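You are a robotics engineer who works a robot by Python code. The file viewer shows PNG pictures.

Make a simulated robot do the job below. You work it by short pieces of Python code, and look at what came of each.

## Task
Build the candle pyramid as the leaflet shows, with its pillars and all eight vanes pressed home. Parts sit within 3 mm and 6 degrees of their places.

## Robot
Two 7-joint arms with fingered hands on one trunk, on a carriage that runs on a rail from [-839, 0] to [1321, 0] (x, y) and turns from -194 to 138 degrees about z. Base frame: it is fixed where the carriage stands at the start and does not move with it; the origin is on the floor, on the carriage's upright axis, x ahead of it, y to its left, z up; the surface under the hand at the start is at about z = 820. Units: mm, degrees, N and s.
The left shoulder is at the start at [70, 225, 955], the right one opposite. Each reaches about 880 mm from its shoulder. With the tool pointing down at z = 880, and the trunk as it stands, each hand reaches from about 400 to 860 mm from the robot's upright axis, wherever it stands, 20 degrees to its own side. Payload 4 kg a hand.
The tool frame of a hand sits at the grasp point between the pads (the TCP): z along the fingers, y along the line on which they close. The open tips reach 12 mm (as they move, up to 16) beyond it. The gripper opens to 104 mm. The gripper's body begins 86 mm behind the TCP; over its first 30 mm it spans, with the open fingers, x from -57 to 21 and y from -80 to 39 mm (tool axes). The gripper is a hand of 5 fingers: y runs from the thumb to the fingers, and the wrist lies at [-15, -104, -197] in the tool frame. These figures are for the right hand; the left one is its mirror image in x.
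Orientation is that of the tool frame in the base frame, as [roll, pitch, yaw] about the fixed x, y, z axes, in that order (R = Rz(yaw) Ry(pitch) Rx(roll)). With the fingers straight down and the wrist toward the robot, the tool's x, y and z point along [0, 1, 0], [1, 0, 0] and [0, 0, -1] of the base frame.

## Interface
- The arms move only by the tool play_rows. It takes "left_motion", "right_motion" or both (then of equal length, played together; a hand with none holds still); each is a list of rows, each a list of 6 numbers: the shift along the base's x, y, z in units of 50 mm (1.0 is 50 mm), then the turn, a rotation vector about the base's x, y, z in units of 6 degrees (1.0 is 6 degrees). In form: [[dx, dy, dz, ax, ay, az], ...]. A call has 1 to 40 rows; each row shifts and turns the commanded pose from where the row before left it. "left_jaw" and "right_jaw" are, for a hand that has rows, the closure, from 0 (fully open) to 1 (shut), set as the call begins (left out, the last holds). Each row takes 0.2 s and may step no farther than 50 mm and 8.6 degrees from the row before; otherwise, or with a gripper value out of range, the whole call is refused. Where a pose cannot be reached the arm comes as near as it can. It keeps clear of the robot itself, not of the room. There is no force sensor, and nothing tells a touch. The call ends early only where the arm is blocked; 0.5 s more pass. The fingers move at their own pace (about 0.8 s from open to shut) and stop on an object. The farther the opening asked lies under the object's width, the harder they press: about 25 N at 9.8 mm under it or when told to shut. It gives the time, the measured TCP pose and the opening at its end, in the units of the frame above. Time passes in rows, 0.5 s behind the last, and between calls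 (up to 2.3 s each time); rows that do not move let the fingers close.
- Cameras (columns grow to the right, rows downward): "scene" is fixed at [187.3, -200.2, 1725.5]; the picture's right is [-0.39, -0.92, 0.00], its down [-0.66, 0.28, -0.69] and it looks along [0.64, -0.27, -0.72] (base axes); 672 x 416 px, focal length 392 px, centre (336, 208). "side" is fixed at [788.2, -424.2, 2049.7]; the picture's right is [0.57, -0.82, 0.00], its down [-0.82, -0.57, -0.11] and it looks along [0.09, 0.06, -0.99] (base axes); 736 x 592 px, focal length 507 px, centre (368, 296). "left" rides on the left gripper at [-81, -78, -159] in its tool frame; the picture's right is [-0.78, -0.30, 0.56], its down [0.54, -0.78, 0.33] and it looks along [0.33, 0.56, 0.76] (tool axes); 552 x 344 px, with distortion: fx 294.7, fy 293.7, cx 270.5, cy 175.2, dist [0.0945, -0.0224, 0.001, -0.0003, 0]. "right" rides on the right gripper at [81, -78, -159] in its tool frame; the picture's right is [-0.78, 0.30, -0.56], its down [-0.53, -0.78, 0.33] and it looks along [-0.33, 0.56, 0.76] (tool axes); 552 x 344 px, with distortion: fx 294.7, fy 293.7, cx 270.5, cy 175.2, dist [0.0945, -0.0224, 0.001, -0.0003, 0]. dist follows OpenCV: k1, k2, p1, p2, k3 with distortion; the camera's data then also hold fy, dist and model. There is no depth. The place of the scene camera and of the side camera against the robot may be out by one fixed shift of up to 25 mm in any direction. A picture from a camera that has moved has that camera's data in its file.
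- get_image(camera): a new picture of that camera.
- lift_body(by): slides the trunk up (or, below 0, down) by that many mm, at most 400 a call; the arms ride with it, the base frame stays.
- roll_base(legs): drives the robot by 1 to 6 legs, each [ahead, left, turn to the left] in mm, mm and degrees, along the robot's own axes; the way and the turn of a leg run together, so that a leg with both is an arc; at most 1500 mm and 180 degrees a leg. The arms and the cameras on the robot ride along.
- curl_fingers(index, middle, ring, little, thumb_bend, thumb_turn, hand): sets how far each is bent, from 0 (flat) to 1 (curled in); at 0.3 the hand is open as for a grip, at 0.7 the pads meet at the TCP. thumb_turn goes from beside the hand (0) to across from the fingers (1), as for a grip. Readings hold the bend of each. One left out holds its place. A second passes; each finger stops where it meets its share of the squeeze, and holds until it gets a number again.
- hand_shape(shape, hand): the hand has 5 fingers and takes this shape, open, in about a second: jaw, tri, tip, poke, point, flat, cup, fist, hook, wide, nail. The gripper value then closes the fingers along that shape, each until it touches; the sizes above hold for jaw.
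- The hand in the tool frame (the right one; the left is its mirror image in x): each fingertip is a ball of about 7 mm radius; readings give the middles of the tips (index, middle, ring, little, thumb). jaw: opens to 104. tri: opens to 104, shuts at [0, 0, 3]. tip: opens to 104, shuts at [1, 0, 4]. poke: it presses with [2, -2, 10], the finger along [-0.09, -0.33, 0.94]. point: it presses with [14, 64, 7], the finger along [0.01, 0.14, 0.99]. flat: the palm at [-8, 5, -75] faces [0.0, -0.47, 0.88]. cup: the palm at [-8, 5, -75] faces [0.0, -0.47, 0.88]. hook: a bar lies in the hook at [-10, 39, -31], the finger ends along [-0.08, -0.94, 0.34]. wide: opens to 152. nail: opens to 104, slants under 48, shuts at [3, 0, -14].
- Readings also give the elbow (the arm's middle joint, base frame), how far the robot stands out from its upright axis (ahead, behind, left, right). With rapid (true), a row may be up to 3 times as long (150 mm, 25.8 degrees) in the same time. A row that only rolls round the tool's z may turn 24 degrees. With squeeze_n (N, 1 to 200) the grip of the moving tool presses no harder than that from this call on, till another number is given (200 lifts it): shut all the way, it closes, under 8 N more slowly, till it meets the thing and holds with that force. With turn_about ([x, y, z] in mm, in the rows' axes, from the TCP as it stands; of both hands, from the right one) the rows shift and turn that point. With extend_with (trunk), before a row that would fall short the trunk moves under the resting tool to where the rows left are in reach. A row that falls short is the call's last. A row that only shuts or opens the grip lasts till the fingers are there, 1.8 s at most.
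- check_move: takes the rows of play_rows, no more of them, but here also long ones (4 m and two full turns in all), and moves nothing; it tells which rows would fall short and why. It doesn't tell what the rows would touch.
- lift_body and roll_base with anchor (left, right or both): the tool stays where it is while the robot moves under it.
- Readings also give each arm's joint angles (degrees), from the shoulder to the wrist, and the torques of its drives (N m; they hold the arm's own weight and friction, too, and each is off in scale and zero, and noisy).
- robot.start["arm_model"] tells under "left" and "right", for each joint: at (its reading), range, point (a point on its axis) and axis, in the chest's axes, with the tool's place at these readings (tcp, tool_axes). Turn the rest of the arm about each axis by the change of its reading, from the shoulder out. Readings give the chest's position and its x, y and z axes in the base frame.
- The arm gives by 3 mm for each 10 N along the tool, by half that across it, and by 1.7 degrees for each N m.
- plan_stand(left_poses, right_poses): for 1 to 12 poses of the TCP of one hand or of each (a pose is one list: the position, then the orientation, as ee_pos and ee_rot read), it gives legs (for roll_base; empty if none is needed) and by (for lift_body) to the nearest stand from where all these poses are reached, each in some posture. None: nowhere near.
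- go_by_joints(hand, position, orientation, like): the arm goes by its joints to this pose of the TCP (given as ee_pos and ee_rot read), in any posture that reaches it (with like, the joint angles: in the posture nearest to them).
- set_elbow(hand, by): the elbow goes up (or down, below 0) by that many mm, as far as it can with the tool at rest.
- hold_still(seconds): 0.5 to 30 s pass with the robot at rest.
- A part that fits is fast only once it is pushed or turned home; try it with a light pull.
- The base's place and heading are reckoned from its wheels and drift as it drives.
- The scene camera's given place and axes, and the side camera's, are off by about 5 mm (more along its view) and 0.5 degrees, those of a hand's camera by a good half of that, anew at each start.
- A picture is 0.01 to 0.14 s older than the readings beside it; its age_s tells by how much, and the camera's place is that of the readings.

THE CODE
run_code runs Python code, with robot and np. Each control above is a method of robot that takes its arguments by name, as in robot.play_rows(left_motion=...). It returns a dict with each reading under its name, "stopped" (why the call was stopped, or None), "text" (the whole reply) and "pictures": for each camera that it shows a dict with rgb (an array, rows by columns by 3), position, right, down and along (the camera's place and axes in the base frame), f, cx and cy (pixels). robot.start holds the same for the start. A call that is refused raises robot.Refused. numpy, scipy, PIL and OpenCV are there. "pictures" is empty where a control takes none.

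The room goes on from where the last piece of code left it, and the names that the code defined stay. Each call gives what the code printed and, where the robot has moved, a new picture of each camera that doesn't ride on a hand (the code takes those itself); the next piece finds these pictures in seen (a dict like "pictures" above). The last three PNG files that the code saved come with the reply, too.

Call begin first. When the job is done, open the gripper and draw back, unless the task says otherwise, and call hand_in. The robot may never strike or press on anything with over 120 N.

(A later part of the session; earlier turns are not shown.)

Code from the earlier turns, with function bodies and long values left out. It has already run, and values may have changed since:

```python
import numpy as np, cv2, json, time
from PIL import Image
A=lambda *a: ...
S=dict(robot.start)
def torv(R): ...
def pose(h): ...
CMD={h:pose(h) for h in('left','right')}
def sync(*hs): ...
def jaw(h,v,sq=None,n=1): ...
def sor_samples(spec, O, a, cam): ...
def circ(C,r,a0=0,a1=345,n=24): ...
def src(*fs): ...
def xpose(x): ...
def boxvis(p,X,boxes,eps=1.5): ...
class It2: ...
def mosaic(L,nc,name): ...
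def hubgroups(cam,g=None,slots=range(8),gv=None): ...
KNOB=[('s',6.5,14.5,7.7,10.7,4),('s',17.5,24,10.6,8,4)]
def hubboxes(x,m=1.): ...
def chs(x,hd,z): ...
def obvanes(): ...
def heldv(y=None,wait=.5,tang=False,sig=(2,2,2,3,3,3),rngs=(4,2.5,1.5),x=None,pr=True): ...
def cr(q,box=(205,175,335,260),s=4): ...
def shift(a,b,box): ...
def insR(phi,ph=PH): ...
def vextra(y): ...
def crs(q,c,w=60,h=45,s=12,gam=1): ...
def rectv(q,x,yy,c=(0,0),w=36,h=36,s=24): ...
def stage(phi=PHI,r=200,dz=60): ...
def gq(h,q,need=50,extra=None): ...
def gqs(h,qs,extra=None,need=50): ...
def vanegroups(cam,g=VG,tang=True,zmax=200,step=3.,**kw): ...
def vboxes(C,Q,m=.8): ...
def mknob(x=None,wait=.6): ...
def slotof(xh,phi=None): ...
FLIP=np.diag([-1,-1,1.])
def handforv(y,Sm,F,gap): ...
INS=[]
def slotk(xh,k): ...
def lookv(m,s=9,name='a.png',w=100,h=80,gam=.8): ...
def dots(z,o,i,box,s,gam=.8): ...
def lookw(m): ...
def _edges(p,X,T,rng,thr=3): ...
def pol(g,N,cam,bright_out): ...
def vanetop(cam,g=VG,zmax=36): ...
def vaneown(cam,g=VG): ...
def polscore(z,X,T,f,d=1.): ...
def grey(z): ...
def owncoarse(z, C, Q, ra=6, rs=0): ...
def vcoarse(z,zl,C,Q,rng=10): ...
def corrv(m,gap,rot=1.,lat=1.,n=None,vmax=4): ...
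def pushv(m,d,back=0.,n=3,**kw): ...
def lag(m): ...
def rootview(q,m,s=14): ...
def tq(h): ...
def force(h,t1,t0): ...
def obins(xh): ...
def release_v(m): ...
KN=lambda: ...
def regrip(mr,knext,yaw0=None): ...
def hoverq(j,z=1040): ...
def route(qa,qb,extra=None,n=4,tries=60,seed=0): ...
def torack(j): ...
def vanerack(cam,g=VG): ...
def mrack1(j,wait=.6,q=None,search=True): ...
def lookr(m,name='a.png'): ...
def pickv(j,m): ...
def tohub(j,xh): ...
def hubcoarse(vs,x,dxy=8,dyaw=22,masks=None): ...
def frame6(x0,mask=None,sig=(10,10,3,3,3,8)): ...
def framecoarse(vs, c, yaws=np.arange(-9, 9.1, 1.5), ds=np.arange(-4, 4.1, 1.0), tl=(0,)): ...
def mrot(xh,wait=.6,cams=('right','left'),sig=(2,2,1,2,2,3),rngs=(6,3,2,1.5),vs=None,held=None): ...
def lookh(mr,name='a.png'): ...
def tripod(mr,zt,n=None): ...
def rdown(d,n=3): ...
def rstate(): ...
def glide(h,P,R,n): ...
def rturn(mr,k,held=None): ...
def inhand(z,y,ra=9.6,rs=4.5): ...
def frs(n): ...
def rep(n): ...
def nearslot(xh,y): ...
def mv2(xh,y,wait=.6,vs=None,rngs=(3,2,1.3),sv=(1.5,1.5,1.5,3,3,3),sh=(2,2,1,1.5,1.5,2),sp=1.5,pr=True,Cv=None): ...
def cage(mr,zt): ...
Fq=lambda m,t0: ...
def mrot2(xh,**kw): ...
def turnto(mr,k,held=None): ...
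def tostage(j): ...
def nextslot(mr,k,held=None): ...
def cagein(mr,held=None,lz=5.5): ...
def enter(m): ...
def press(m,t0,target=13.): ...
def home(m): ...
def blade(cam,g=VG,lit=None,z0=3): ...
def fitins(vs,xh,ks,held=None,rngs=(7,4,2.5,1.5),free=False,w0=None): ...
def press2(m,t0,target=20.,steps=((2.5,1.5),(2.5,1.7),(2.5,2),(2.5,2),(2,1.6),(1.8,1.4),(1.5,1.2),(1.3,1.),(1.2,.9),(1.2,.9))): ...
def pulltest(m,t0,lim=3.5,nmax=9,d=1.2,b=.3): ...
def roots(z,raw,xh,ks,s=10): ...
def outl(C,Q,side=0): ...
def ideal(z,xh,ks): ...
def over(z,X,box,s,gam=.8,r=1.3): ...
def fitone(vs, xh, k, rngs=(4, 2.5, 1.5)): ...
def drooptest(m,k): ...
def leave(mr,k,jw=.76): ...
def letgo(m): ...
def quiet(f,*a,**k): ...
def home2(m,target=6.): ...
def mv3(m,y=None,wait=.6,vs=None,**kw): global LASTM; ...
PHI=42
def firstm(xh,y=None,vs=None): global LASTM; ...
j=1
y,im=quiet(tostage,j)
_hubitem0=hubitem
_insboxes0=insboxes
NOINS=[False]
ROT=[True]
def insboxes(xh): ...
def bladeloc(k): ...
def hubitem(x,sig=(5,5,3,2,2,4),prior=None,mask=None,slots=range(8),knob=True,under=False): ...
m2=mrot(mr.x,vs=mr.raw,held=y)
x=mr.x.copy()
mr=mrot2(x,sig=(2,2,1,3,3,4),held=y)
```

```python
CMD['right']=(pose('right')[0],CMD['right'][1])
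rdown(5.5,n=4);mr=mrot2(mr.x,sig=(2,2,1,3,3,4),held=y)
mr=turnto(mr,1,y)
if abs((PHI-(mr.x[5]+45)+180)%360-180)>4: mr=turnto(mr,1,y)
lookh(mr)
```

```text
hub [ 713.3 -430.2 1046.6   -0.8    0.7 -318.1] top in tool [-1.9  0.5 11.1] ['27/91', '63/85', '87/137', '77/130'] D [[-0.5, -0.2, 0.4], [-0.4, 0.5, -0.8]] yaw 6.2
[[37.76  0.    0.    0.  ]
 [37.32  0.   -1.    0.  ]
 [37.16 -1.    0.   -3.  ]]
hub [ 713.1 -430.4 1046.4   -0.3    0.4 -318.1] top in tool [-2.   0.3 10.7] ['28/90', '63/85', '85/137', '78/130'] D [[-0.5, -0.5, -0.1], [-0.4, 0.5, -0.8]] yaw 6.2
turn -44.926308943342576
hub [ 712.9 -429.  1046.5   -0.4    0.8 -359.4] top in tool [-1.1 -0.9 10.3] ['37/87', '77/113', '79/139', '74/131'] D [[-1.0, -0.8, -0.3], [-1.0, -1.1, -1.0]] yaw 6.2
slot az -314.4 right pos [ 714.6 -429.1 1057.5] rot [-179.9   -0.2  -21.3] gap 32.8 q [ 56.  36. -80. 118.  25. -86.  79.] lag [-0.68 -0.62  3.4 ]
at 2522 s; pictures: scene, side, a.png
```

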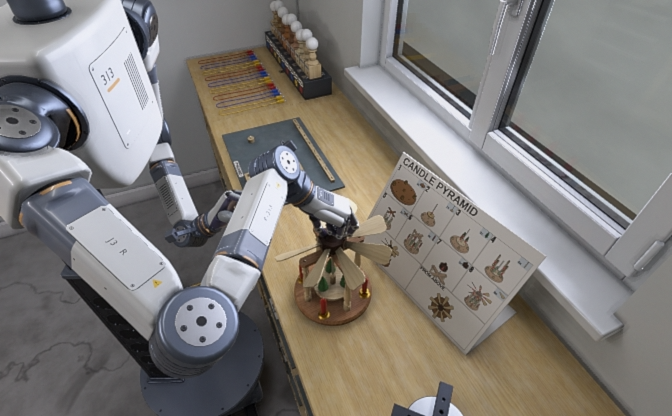

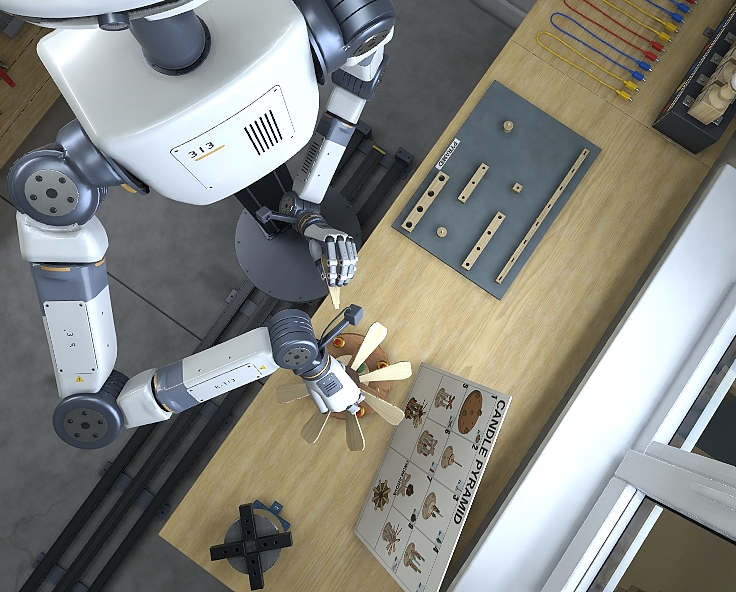

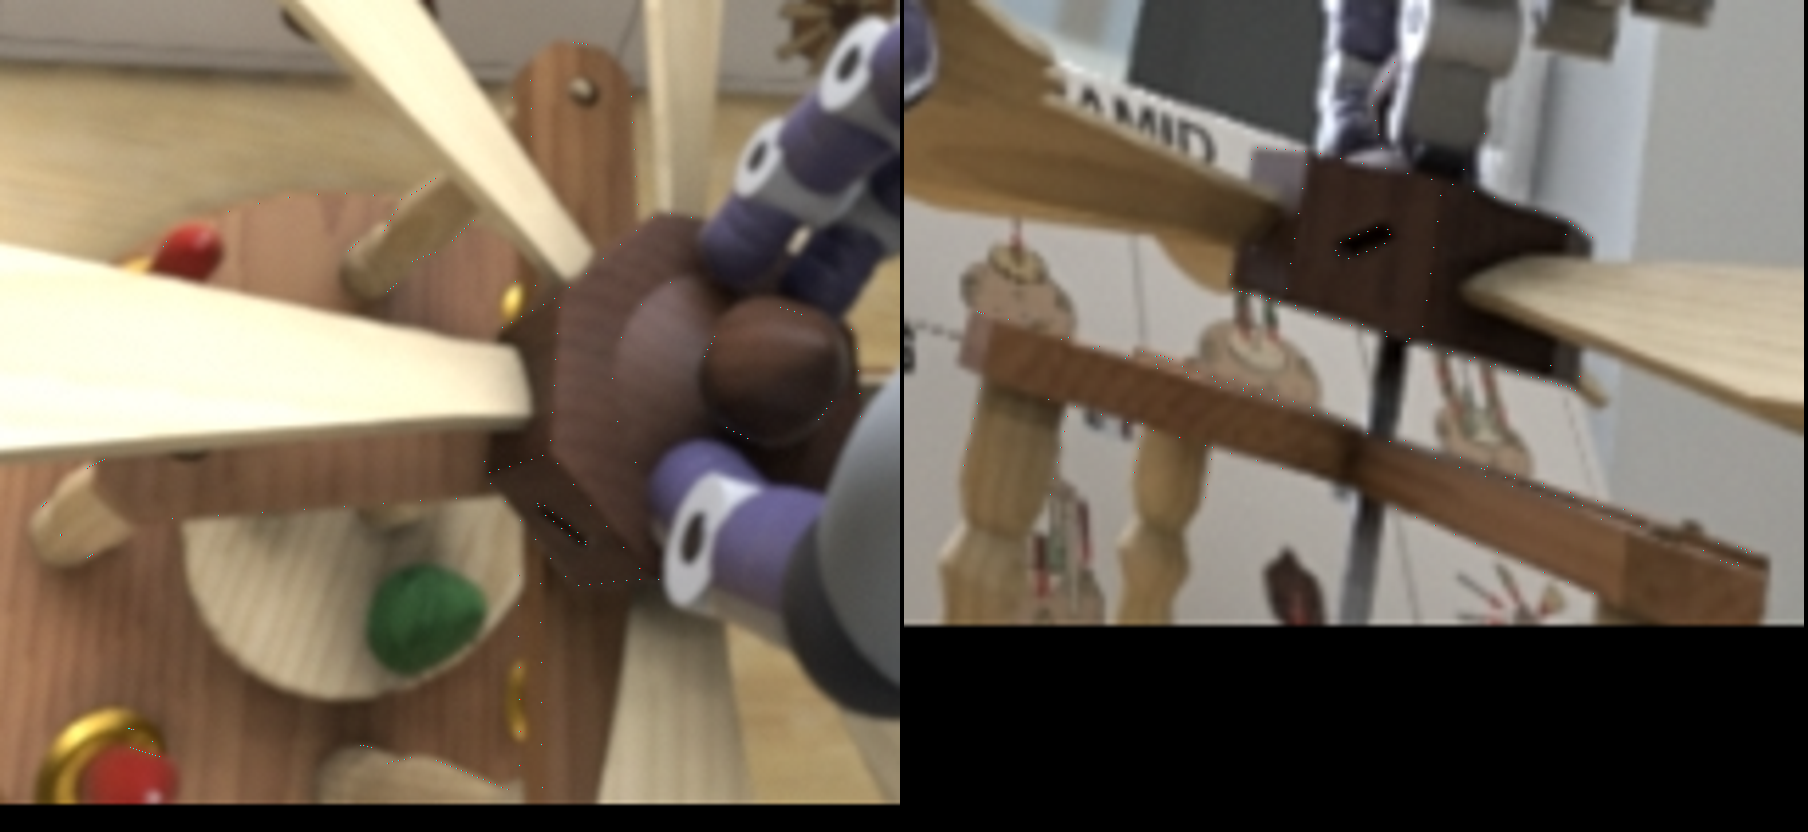

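```python
mr=turnto(mr,1,y);mr=cagein(mr,y);m=nearslot(mr.x,y);lookv(m)
```

```text
turn -3.593696639434256
hub [ 713.7 -428.  1046.4   -0.9    0.4 -362. ] top in tool [-1.3 -1.3 11.1] ['51/92', '71/89', '71/136', '72/131'] D [[-0.1, -2.0, -0.4], [-1.0, -1.5, -1.1]] yaw 6.4
slot az -317.0 right pos [ 714.8 -426.8 1058.6] rot [179.8  -0.2 -25. ] gap 31.9 q [ 56.  35. -80. 118.  24. -89.  82.] lag [-0.69  1.09  4.5 ]
gap 18.1 [  7.7  13.    3.2  -9.1  15.    2.9   1.7 -15.1   2.1]
lag 4.800000000000182
hub [ 714.  -428.1 1046.6    1.    -2.9 -362.1] top in tool [-0.7 -0.7 14.2] ['36/82', '77/114', '85/142', '76/130'] D [[-0.1, -1.2, 2.3], [-0.6, -0.6, -0.9]] yaw 6.2
lag [-0.29  0.99  4.5 ]
left pos [ 826.3 -322.7 1042.2] rot [ 88.4  37.1 -46.3] gap 0.5 q [-13.  10. -56.  87.  45.  76. -14.] (np.float64(70.4), 'w0_4')
final clearances [(12.8, 'xa'), (19.3, 'w0_4'), (22.4, 'w0_3')]
search [35.08 -0.    1.8   0.    1.5 ] [32.89 -1.5   1.  ]
2531.1 e [ 1.24  2.14 15.86] rot [ 0.3 -1.9  1.1] | hub [ 715.3 -426.2 1046.2    1.3   -2.8 -361.7] y [ 1.5 -3.9 43.3] [ 3.8 -0.4  2.1] ['40/84', '53/65', '26/43', '48/56']
at 2531 s; pictures: scene, side, a.png
```

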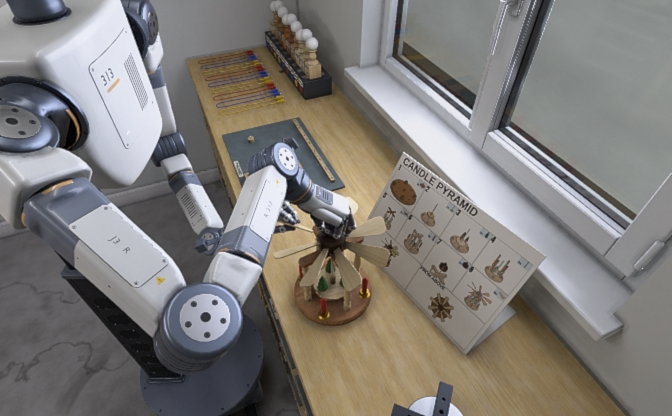

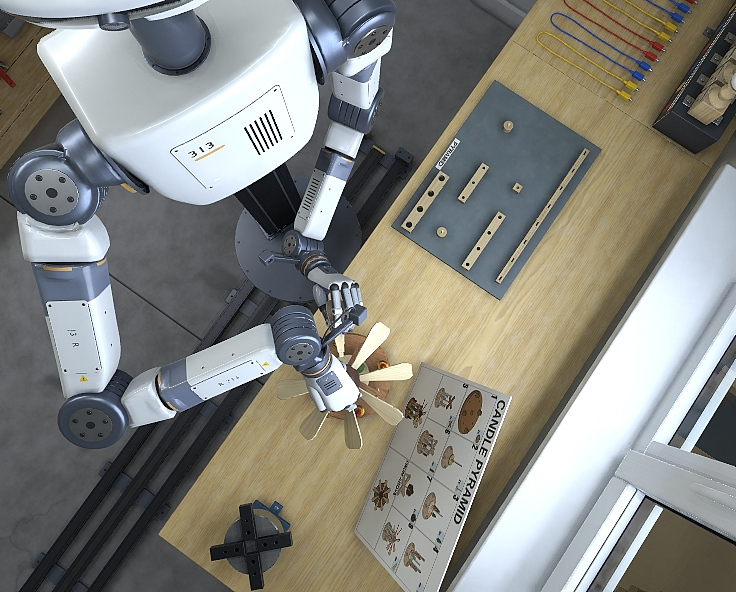

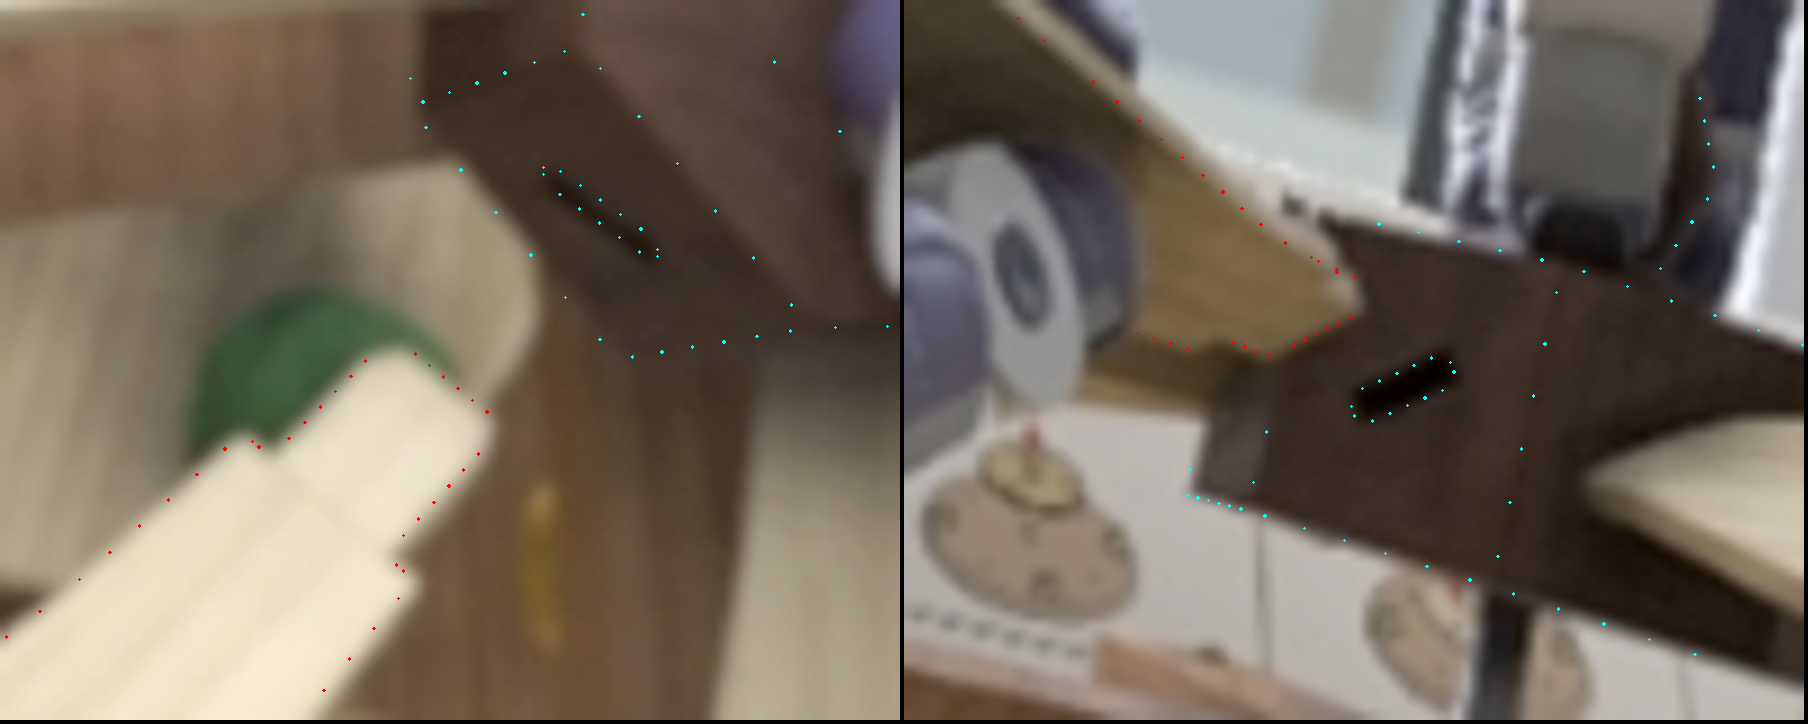

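```python
ROT[0]=True;n=mv2(m.x,m.y,vs=m.raw,rngs=(4,2.5,1.5));ROT[0]=False
corrv(m,7);m=mv3(m)
ROT[0]=True;n=mv2(m.x,m.y,vs=m.raw,rngs=(4,2.5,1.5));ROT[0]=False
corrv(m,2.5,rot=.8,n=3);m=mv3(m)
ROT[0]=True;n=mv2(m.x,m.y,vs=m.raw,rngs=(4,2.5,1.5));ROT[0]=False
lookv(m);lookv(n,name='b.png')
```

```text
2531.1 e [ 0.81  2.52 15.78] rot [-0.5 -2.5  1.1] | hub [ 715.7 -425.9 1046.2    1.    -2.7 -360.9] y [ 1.6 -3.8 43.4] [ 3.8 -0.4  2.1] ['116/214', '59/84', '25/43', '51/57']
2532.9 e [0.32 0.1  7.02] rot [-1.1 -0.5 -0.3] | hub [ 715.8 -426.1 1047.     1.    -2.6 -361.2] y [ 1.5 -3.9 43.6] [ 3.9 -0.5  2.3] ['34/81', '47/58', '37/48', '48/56']
2532.9 e [0.01 0.32 7.14] rot [-1.5 -0.8 -0.3] | hub [ 715.3 -426.2 1046.9    0.9   -2.6 -360.8] y [ 1.7 -3.7 43.8] [ 3.9 -0.4  2.3] ['112/209', '52/77', '37/48', '49/57']
2534.5 e [-0.18  0.34  2.72] rot [-0.2 -0.1 -0.3] | hub [ 716.1 -426.1 1047.1    1.    -2.4 -361. ] y [ 1.7 -3.6 44. ] [ 3.9 -0.5  2.4] ['33/74', '30/50', '38/50', '45/56']
2534.5 e [-0.31  0.51  2.7 ] rot [-0.3 -0.1 -0.2] | hub [ 715.8 -426.1 1046.6    0.8   -2.5 -360.9] y [ 1.7 -3.6 43.9] [ 3.9 -0.5  2.4] ['106/204', '42/67', '35/50', '45/57']
at 2535 s; pictures: scene, side, a.png, b.png
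```

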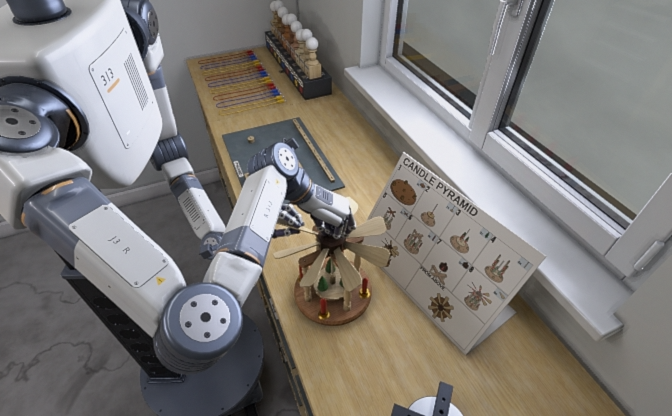

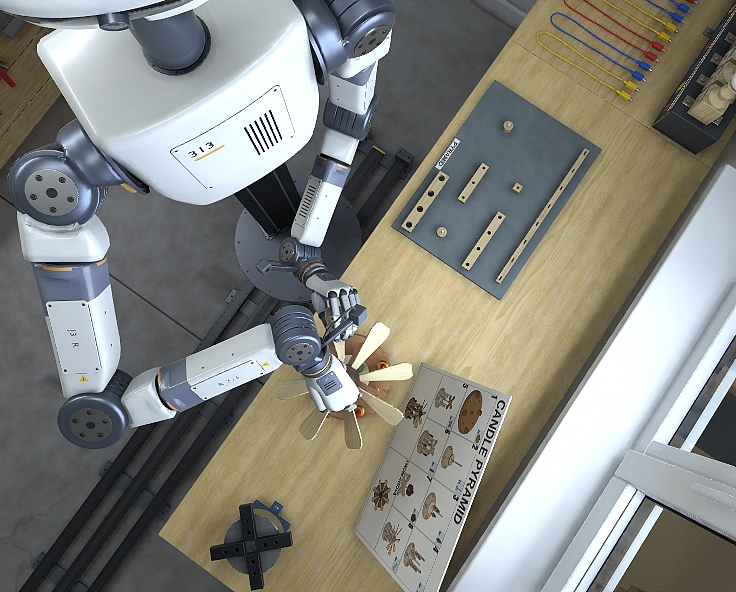

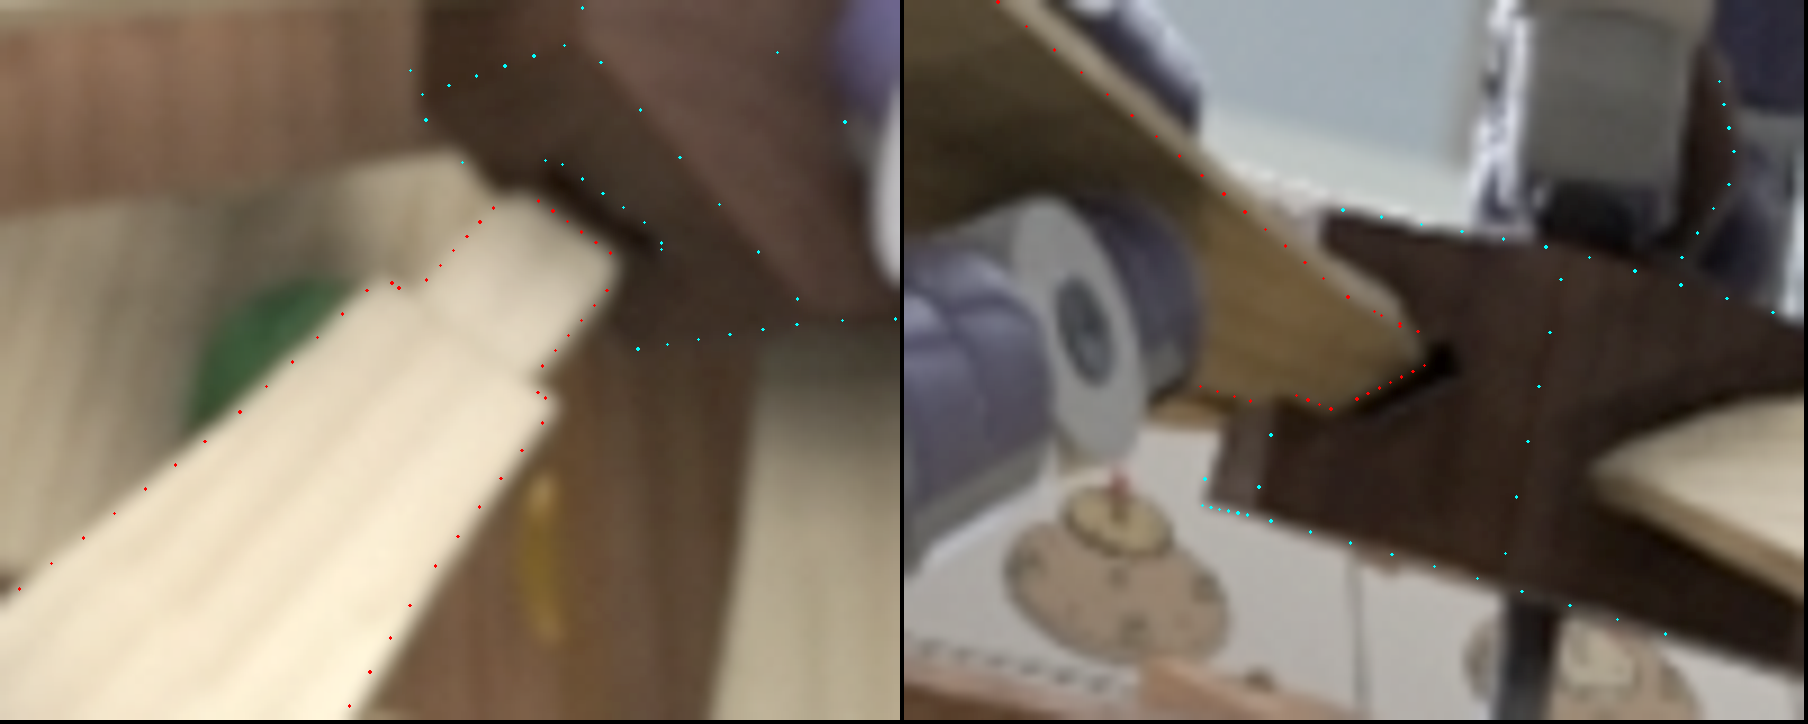

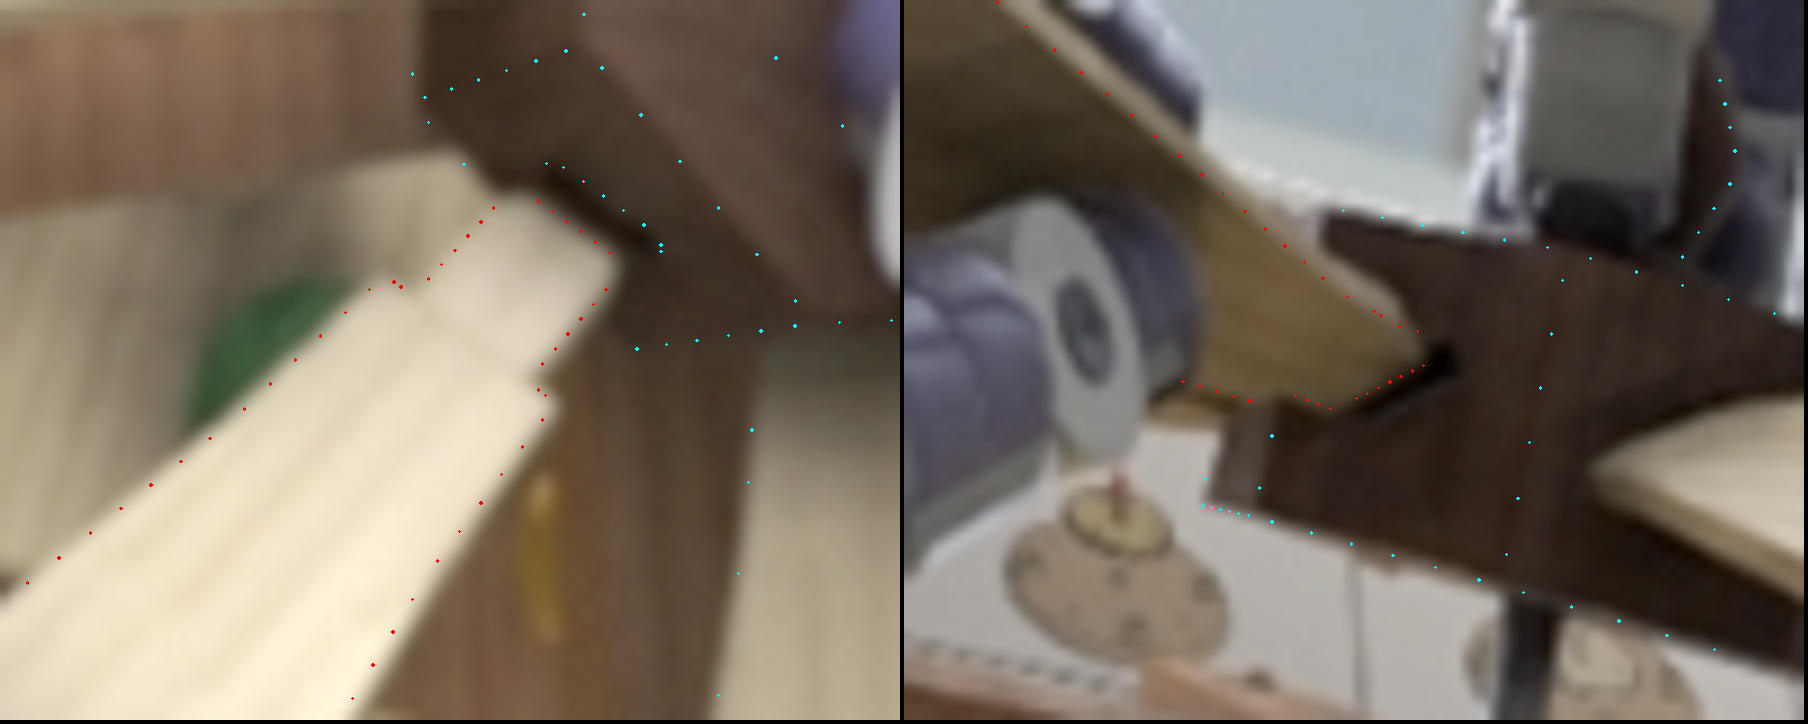

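```python
ROT[0]=True;m=n
corrv(m,-3.5,rot=.5,lat=.7,n=3);m=mv3(m);print(lag(m));lookv(m)
```

```text
2536.1 e [ 0.55  0.35 -5.57] rot [-0.4  0.1 -0.3] | hub [ 716.3 -425.7 1046.6    0.8   -2.4 -361.1] y [ 1.7 -3.9 44.7] [ 4.4 -0.9  2.5] ['109/196', '37/67', '33/43', '42/46']
lagL [-0.26  0.34  0.78] lagR [3.2  3.36 0.81] hub [ 716.32 -425.68]
at 2536 s; pictures: scene, side, a.png
```

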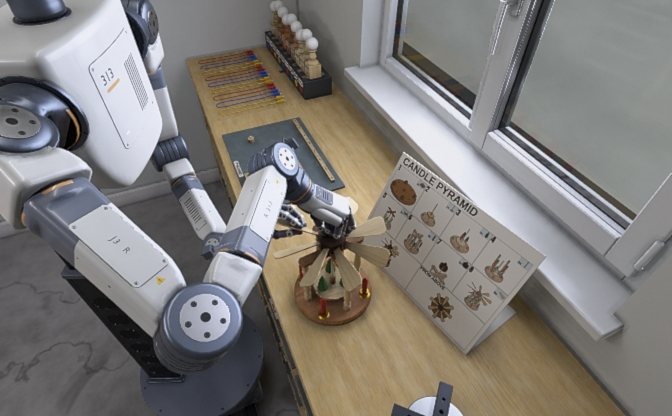

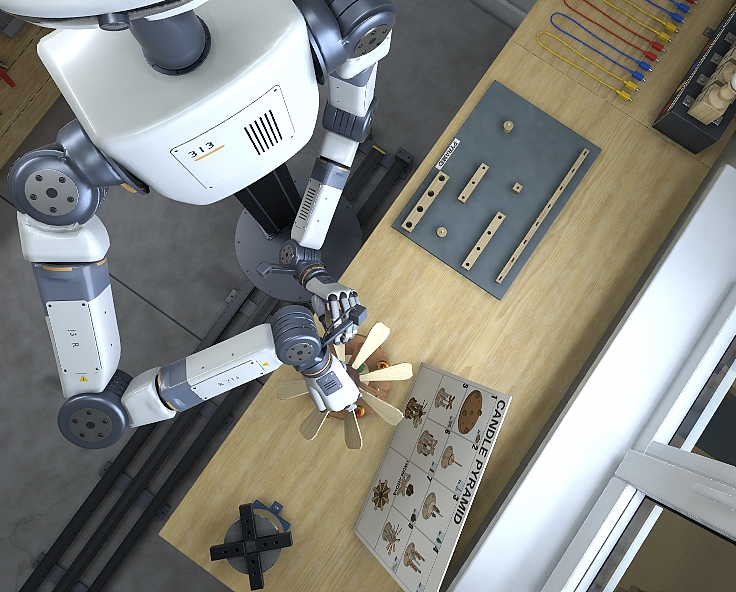

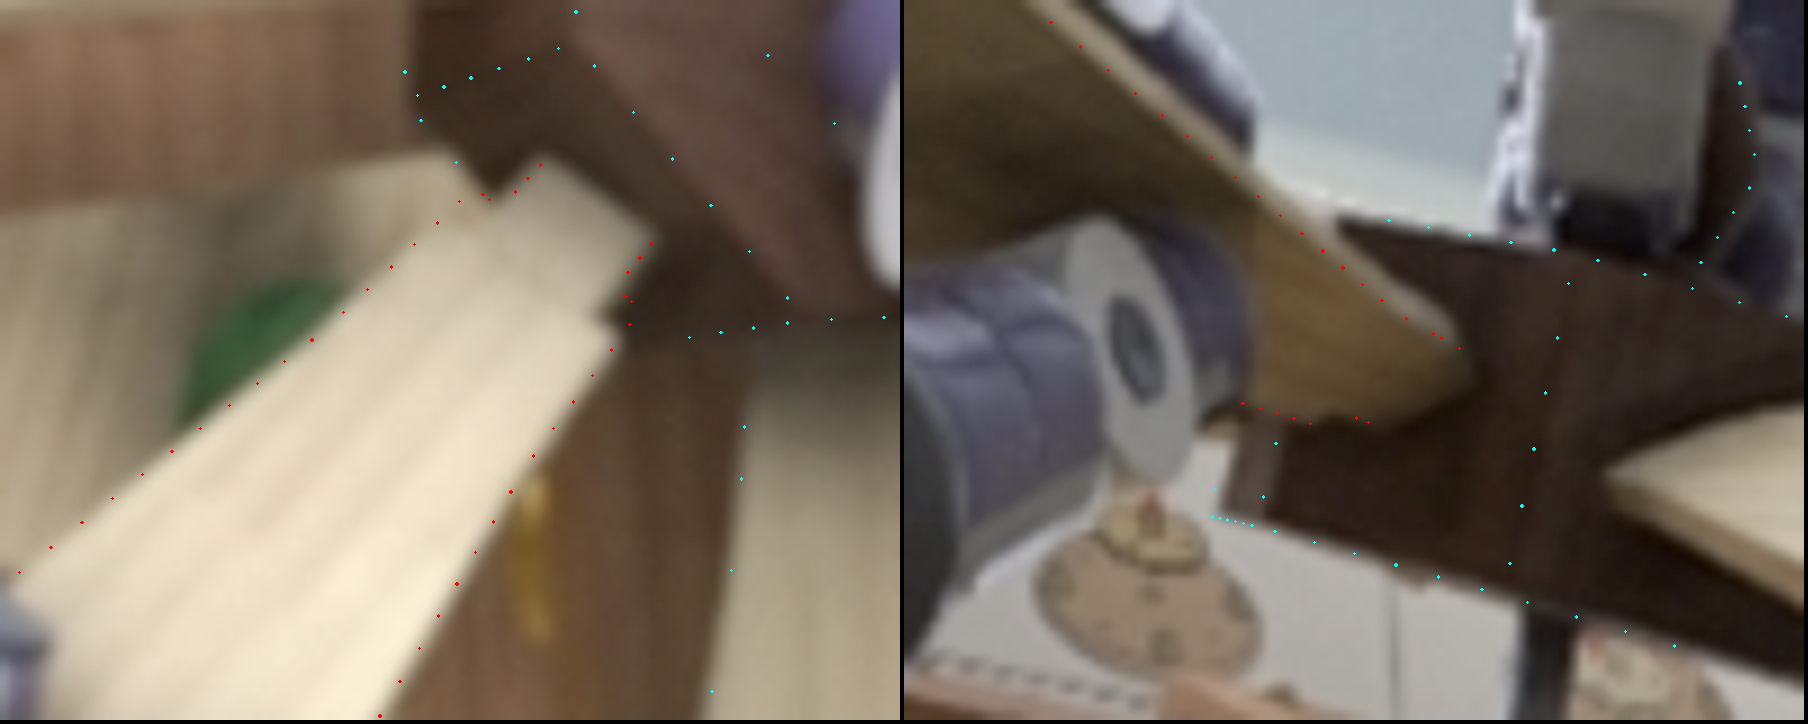

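```python
corrv(m,-9.7,rot=.5,lat=0,n=3);m=mv3(m)
m,ok=home2(m,target=6.5)
if ok: mr,o=letgo(m)
```

```text
2537.7 e [ 0.56 -0.05 -9.86] rot [-0.3 -0.2 -0.4] | hub [ 716.2 -425.5 1046.6    0.9   -2.5 -361.1] y [ 1.4 -4.2 44.3] [ 4.4 -0.9  2.6] ['102/194', '39/64', '33/37', '41/43']
2540.0 e [  0.64   0.04 -10.94] rot [ 0.3  0.2 -0. ] | hub [ 716.8 -425.8 1046.     1.    -2.3 -361. ] y [ 1.9 -3.6 45.1] [ 4.2 -0.8  2.5] ['98/193', '34/62', '34/35', '39/43']
    F [ 0.3  -0.46 -0.85] [-1.81 -1.62  0.12]
2541.7 e [  0.68   0.16 -12.98] rot [ 0.3 -0.3  0.2] | hub [ 717.  -426.1 1046.1    0.9   -2.4 -361. ] y [ 1.3 -4.  44.4] [ 4.3 -1.3  2.4] ['103/195', '34/63', '33/33', '40/41']
    F [ 0.07  1.17 -2.37] [-1.   -1.98  1.06]
2543.3 e [  0.53  -0.11 -12.53] rot [-0.8 -0.3 -0.6] | hub [ 716.1 -427.  1046.3    1.1   -1.4 -360. ] y [ 1.6 -3.9 44.2] [ 4.3 -0.8  2.3] ['107/197', '34/61', '31/31', '39/41']
    F [ 0.07  0.26 -5.37] [-1.74 -1.93  4.64]
2545.0 e [  0.53  -0.13 -12.3 ] rot [-1.3 -0.1 -0.8] | hub [ 715.8 -427.5 1046.3    1.3   -1.2 -360. ] y [ 1.9 -3.9 44.5] [ 4.6 -0.7  2.3] ['114/192', '38/62', '31/32', '40/41']
    F [-0.36  0.83 -7.33] [-1.62 -1.2   6.18]
2546.8 e [  0.61  -0.09 -12.55] rot [-0.7 -0.4 -0. ] | hub [ 716.3 -427.2 1046.6    0.7   -2.1 -359.9] y [ 1.6 -3.9 44.2] [ 4.3 -0.8  2.5] ['103/192', '40/61', '33/33', '38/41']
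    eased F [-0.49 -0.15 -5.53] [-0.98 -1.53  2.56] lagL [-0.26  1.29  0.58] lagR [ 2.92  5.91 -0.92] hub [ 716.32 -427.15]
gap 15.7
hub [ 714.8 -428.8 1046.8    0.7   -2.3 -359.8] top in tool [-0.5 -1.6 13.3] ['105/188', '25/55', '43/83', '88/113'] D [[-1.8, -1.7, 0.9], [-1.8, -0.3, -0.2]] yaw 6.5
droop [(39.5, 1, 1), (37.5, 0, 0), (34.6, -1, 0)]
at 2549 s; pictures: scene, side, b.png, a.png
```

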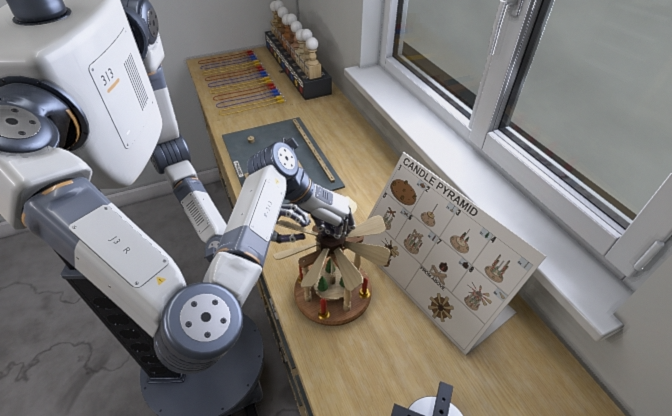

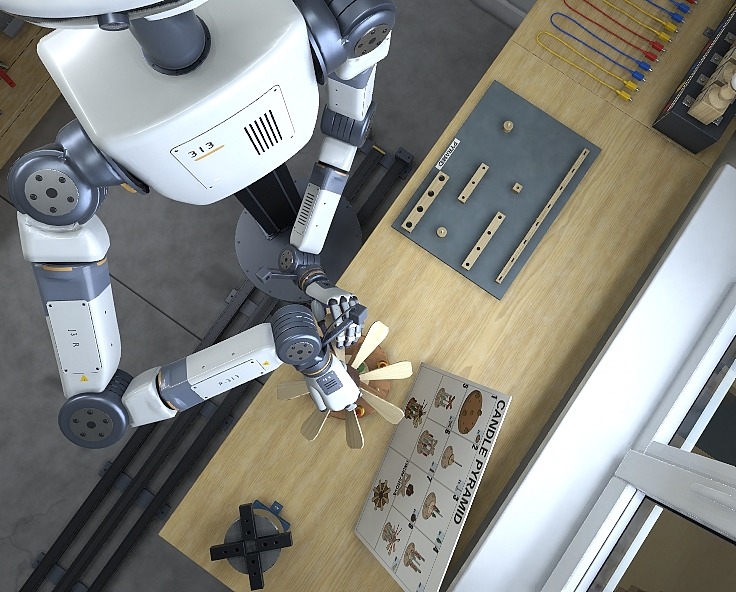

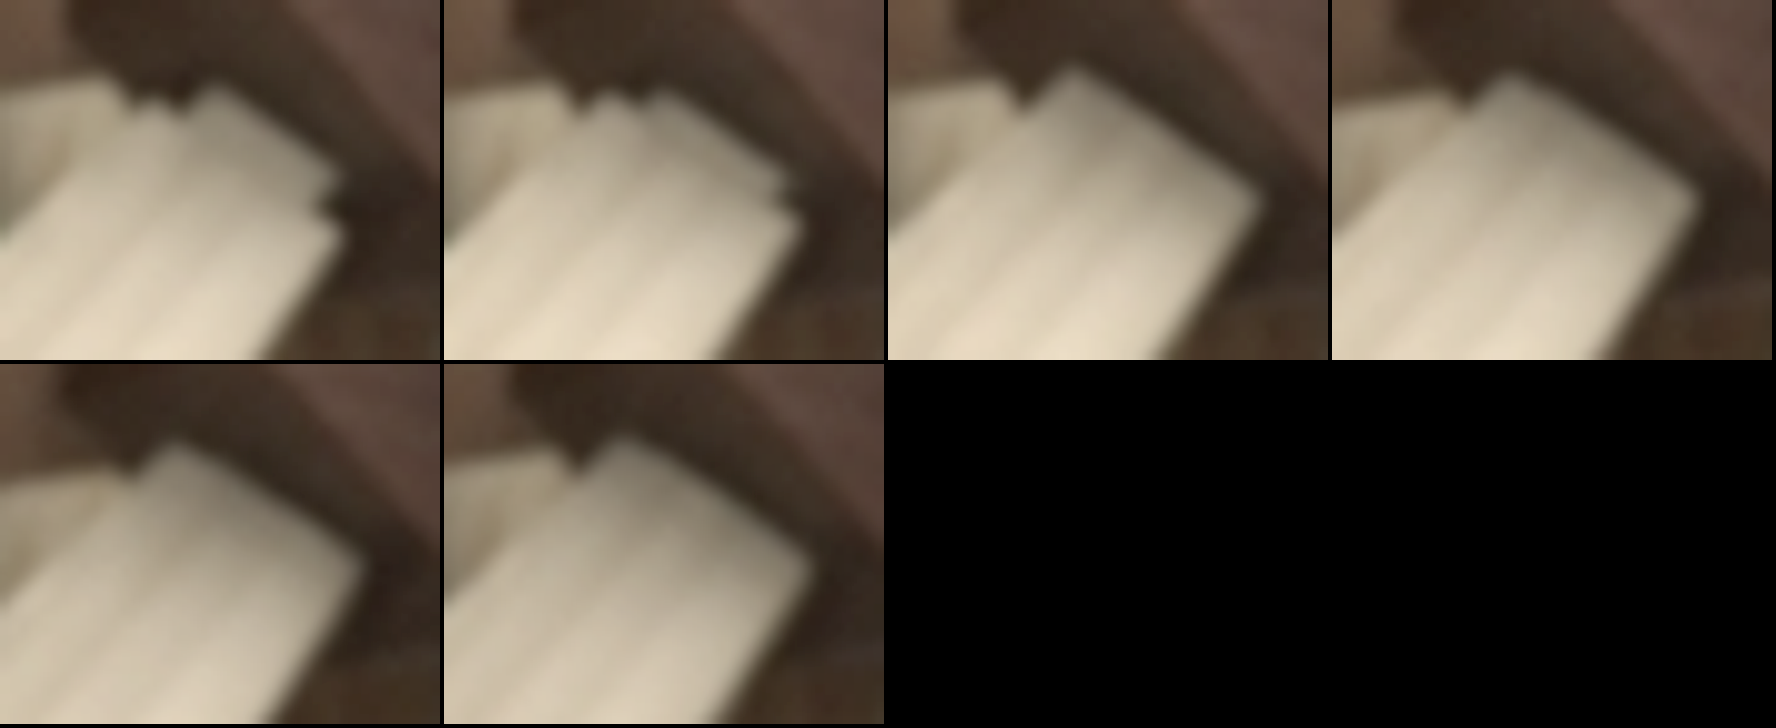

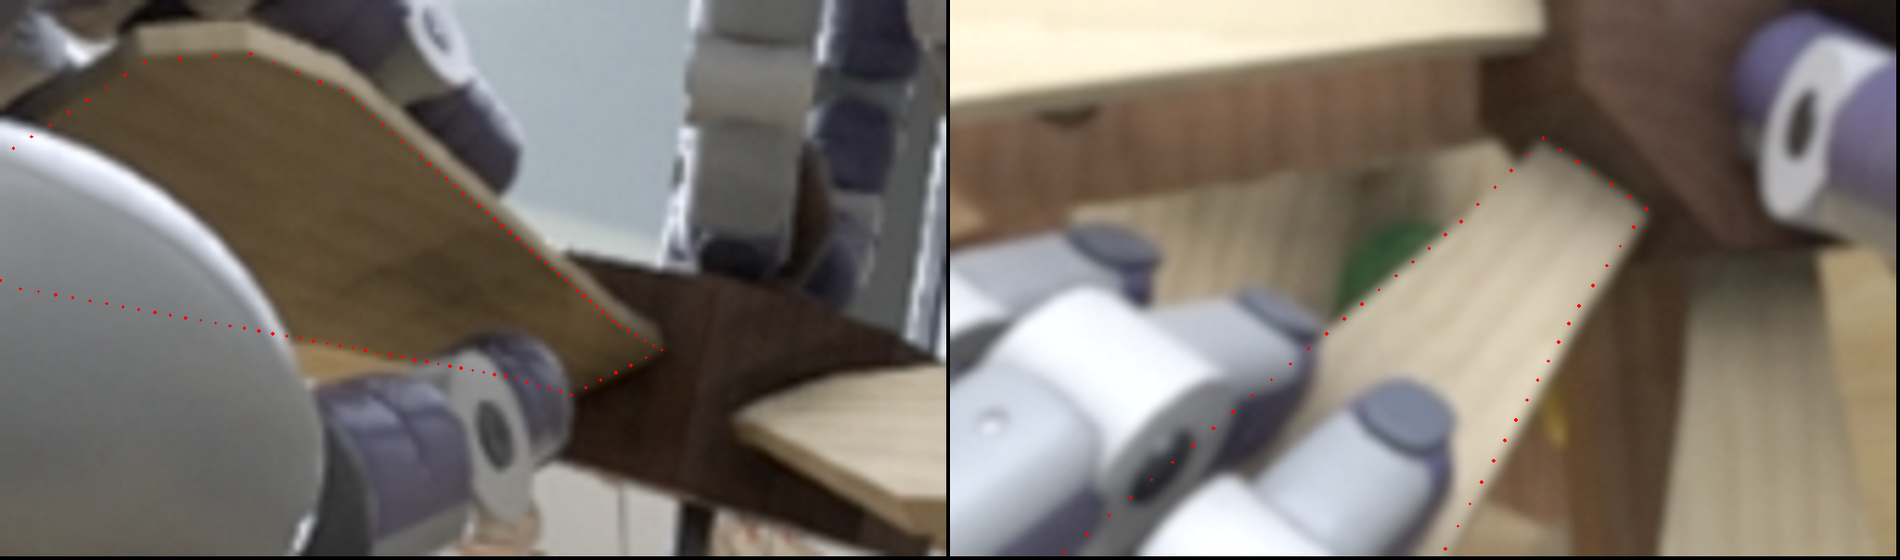

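```python
mr=leave(mr,1);print(INS)
```

```text
gap 25.3
off-centre [-2.77 -0.07  0.81]
hub [ 714.3 -429.1 1046.3    0.8   -2.5 -359.9] top in tool [-0.5 -1.4 13.8] ['109/203', '80/110', '64/104', '87/133'] D [[-2.1, -2.1, 0.9], [-1.4, -2.0, -0.3]] yaw 6.4
0 droop [(51.7, 0, 0), (44.0, -2, 2), (42.6, 1, -1)]
1 droop [(36.7, 0, 0), (33.8, 1, 0), (31.5, 0, -1)]
[2, 3, 4, 5, 6, 7, 0, 1]
at 2555 s; pictures: scene, side, a.png
```

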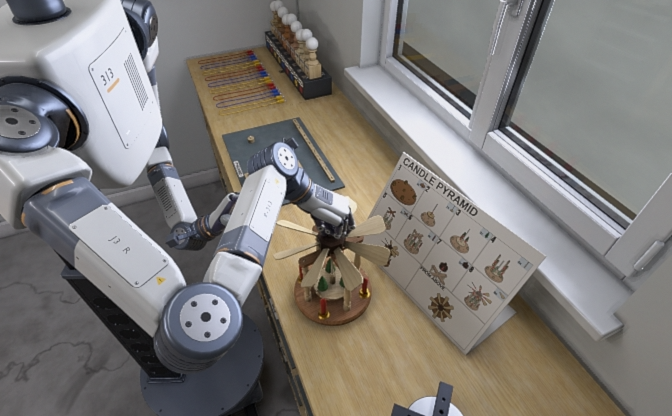

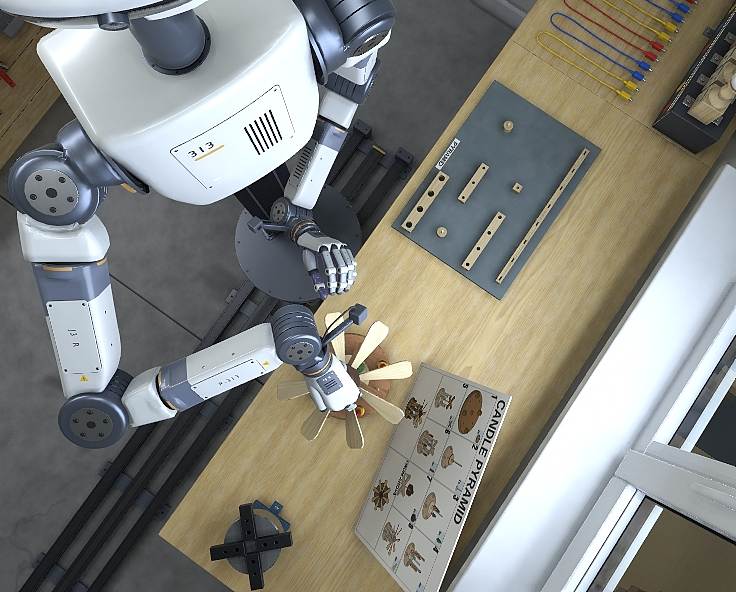

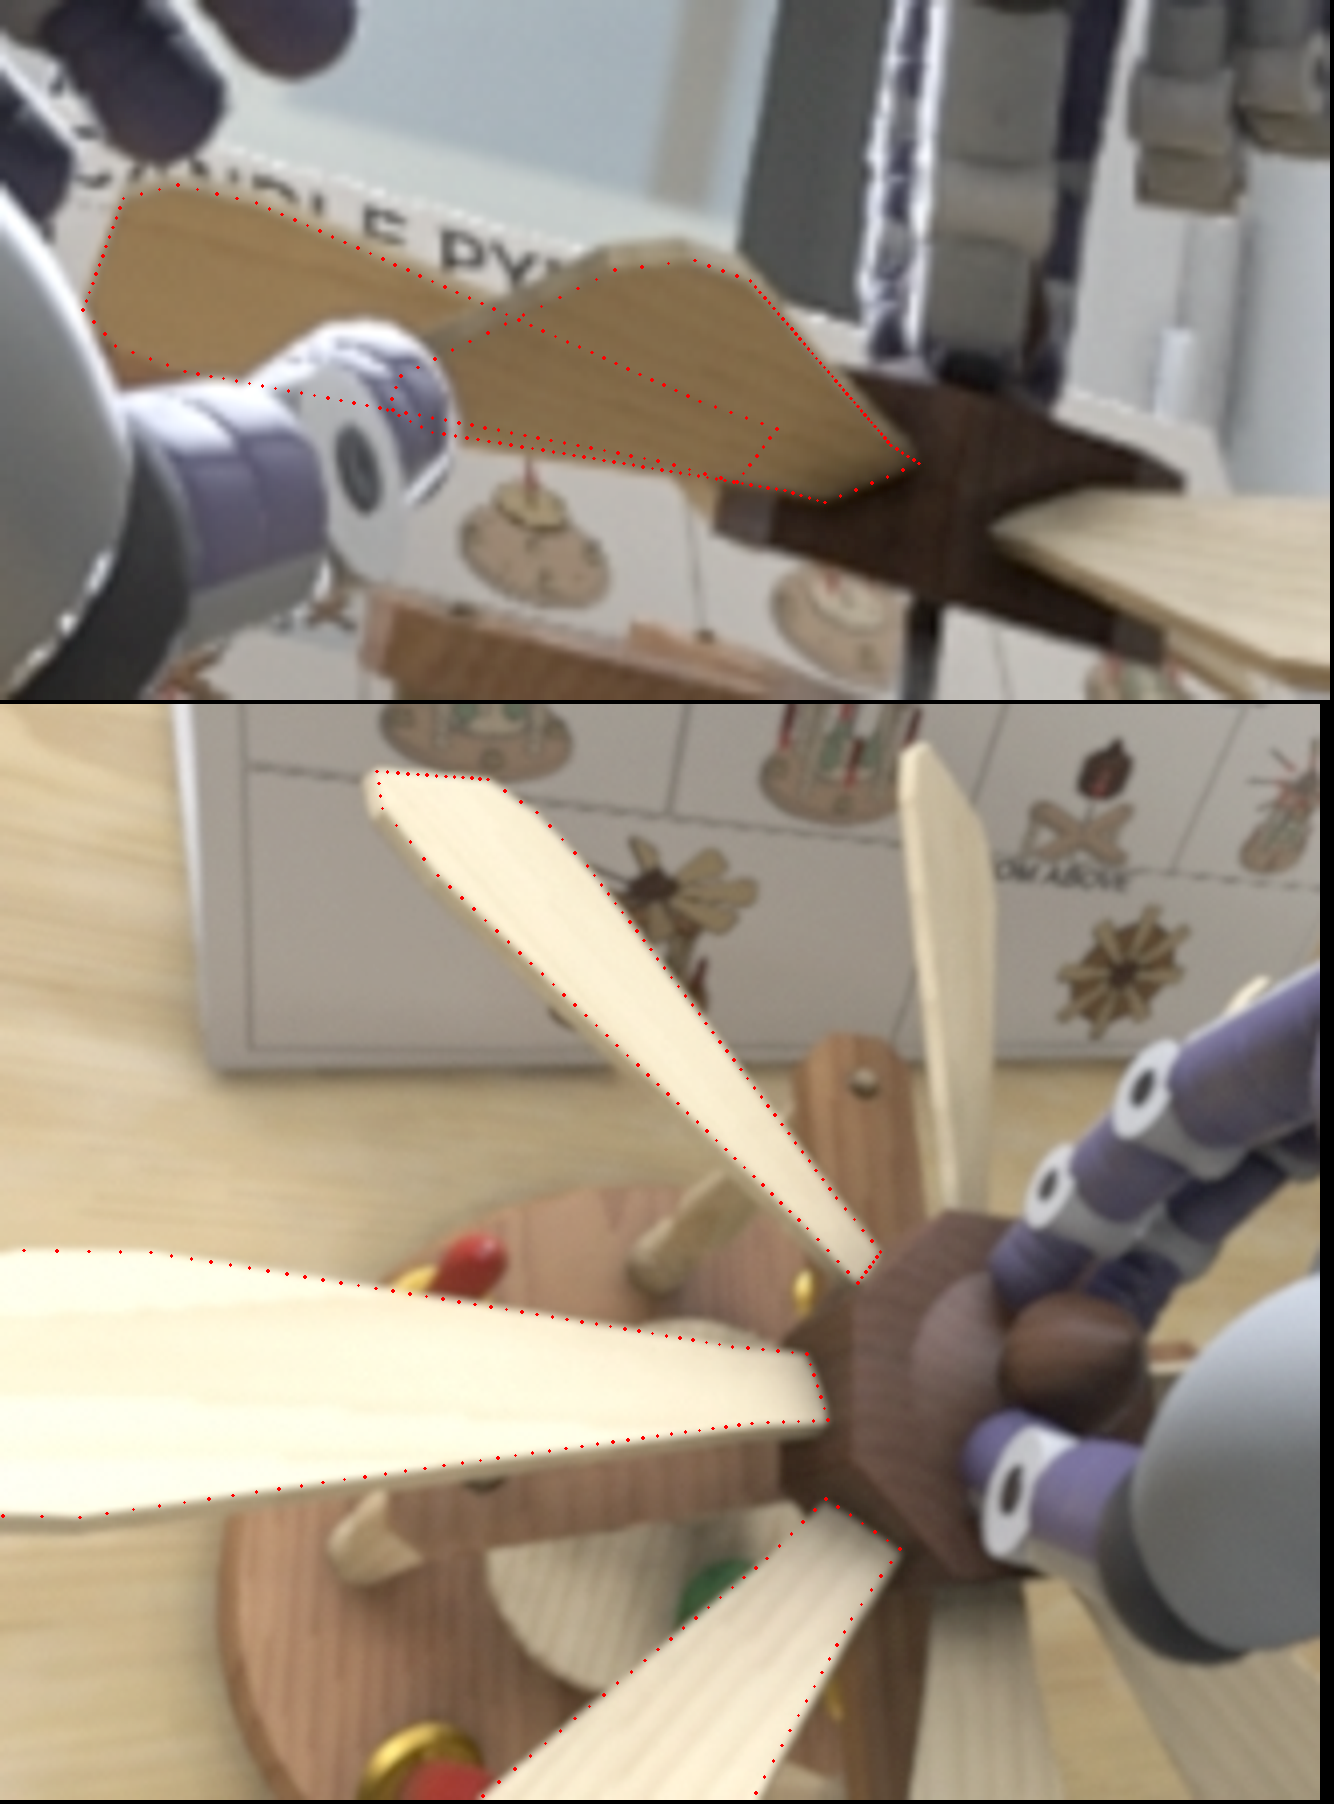

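```python
def hubitem(x,sig=(5,5,3,2,2,4),prior=None,mask=None,slots=range(8),knob=True,under=False,_f=hubitem):
    return _f(x,sig,prior,mask,slots,knob,under)
PHI=28.8
lz=pose('right')[0][2]-CMD['right'][0][2];rdown(-(max(lz,0)+2.5),n=4);jaw('right',.68,sq=12,n=2)
CMD['right']=(pose('right')[0],CMD['right'][1])
ROT[0]=False;mr=mrot2(mr.x,sig=(2,2,1,3,3,4));ROT[0]=True;mr=mrot(mr.x,vs=mr.raw)
p0=robot.start['pictures']
print(list(p0))
mosaic([np.asarray(Image.fromarray(p0['side']['rgb'])),seen['side']['rgb']],2,'b.png')
```

```text
hub [ 713.9 -430.  1046.6    0.5    0.1 -361.1] top in tool [ 0.2  0.8 16.3] ['35/70', '38/56', '60/106', '88/133'] D [[-1.5, -2.0, 1.4], [-0.6, 0.2, 0.8]] yaw 6.5
hub [ 714.6 -430.  1046.8   -0.3    0.1 -360.1] top in tool [ 0.5  0.6 16. ] ['116/205', '73/111', '60/102', '90/133'] D [[-1.1, -2.0, 1.3], [-1.4, -1.2, 0.7]] yaw 6.5
['scene', 'right', 'left', 'side']
at 2558 s; pictures: scene, side, b.png
```

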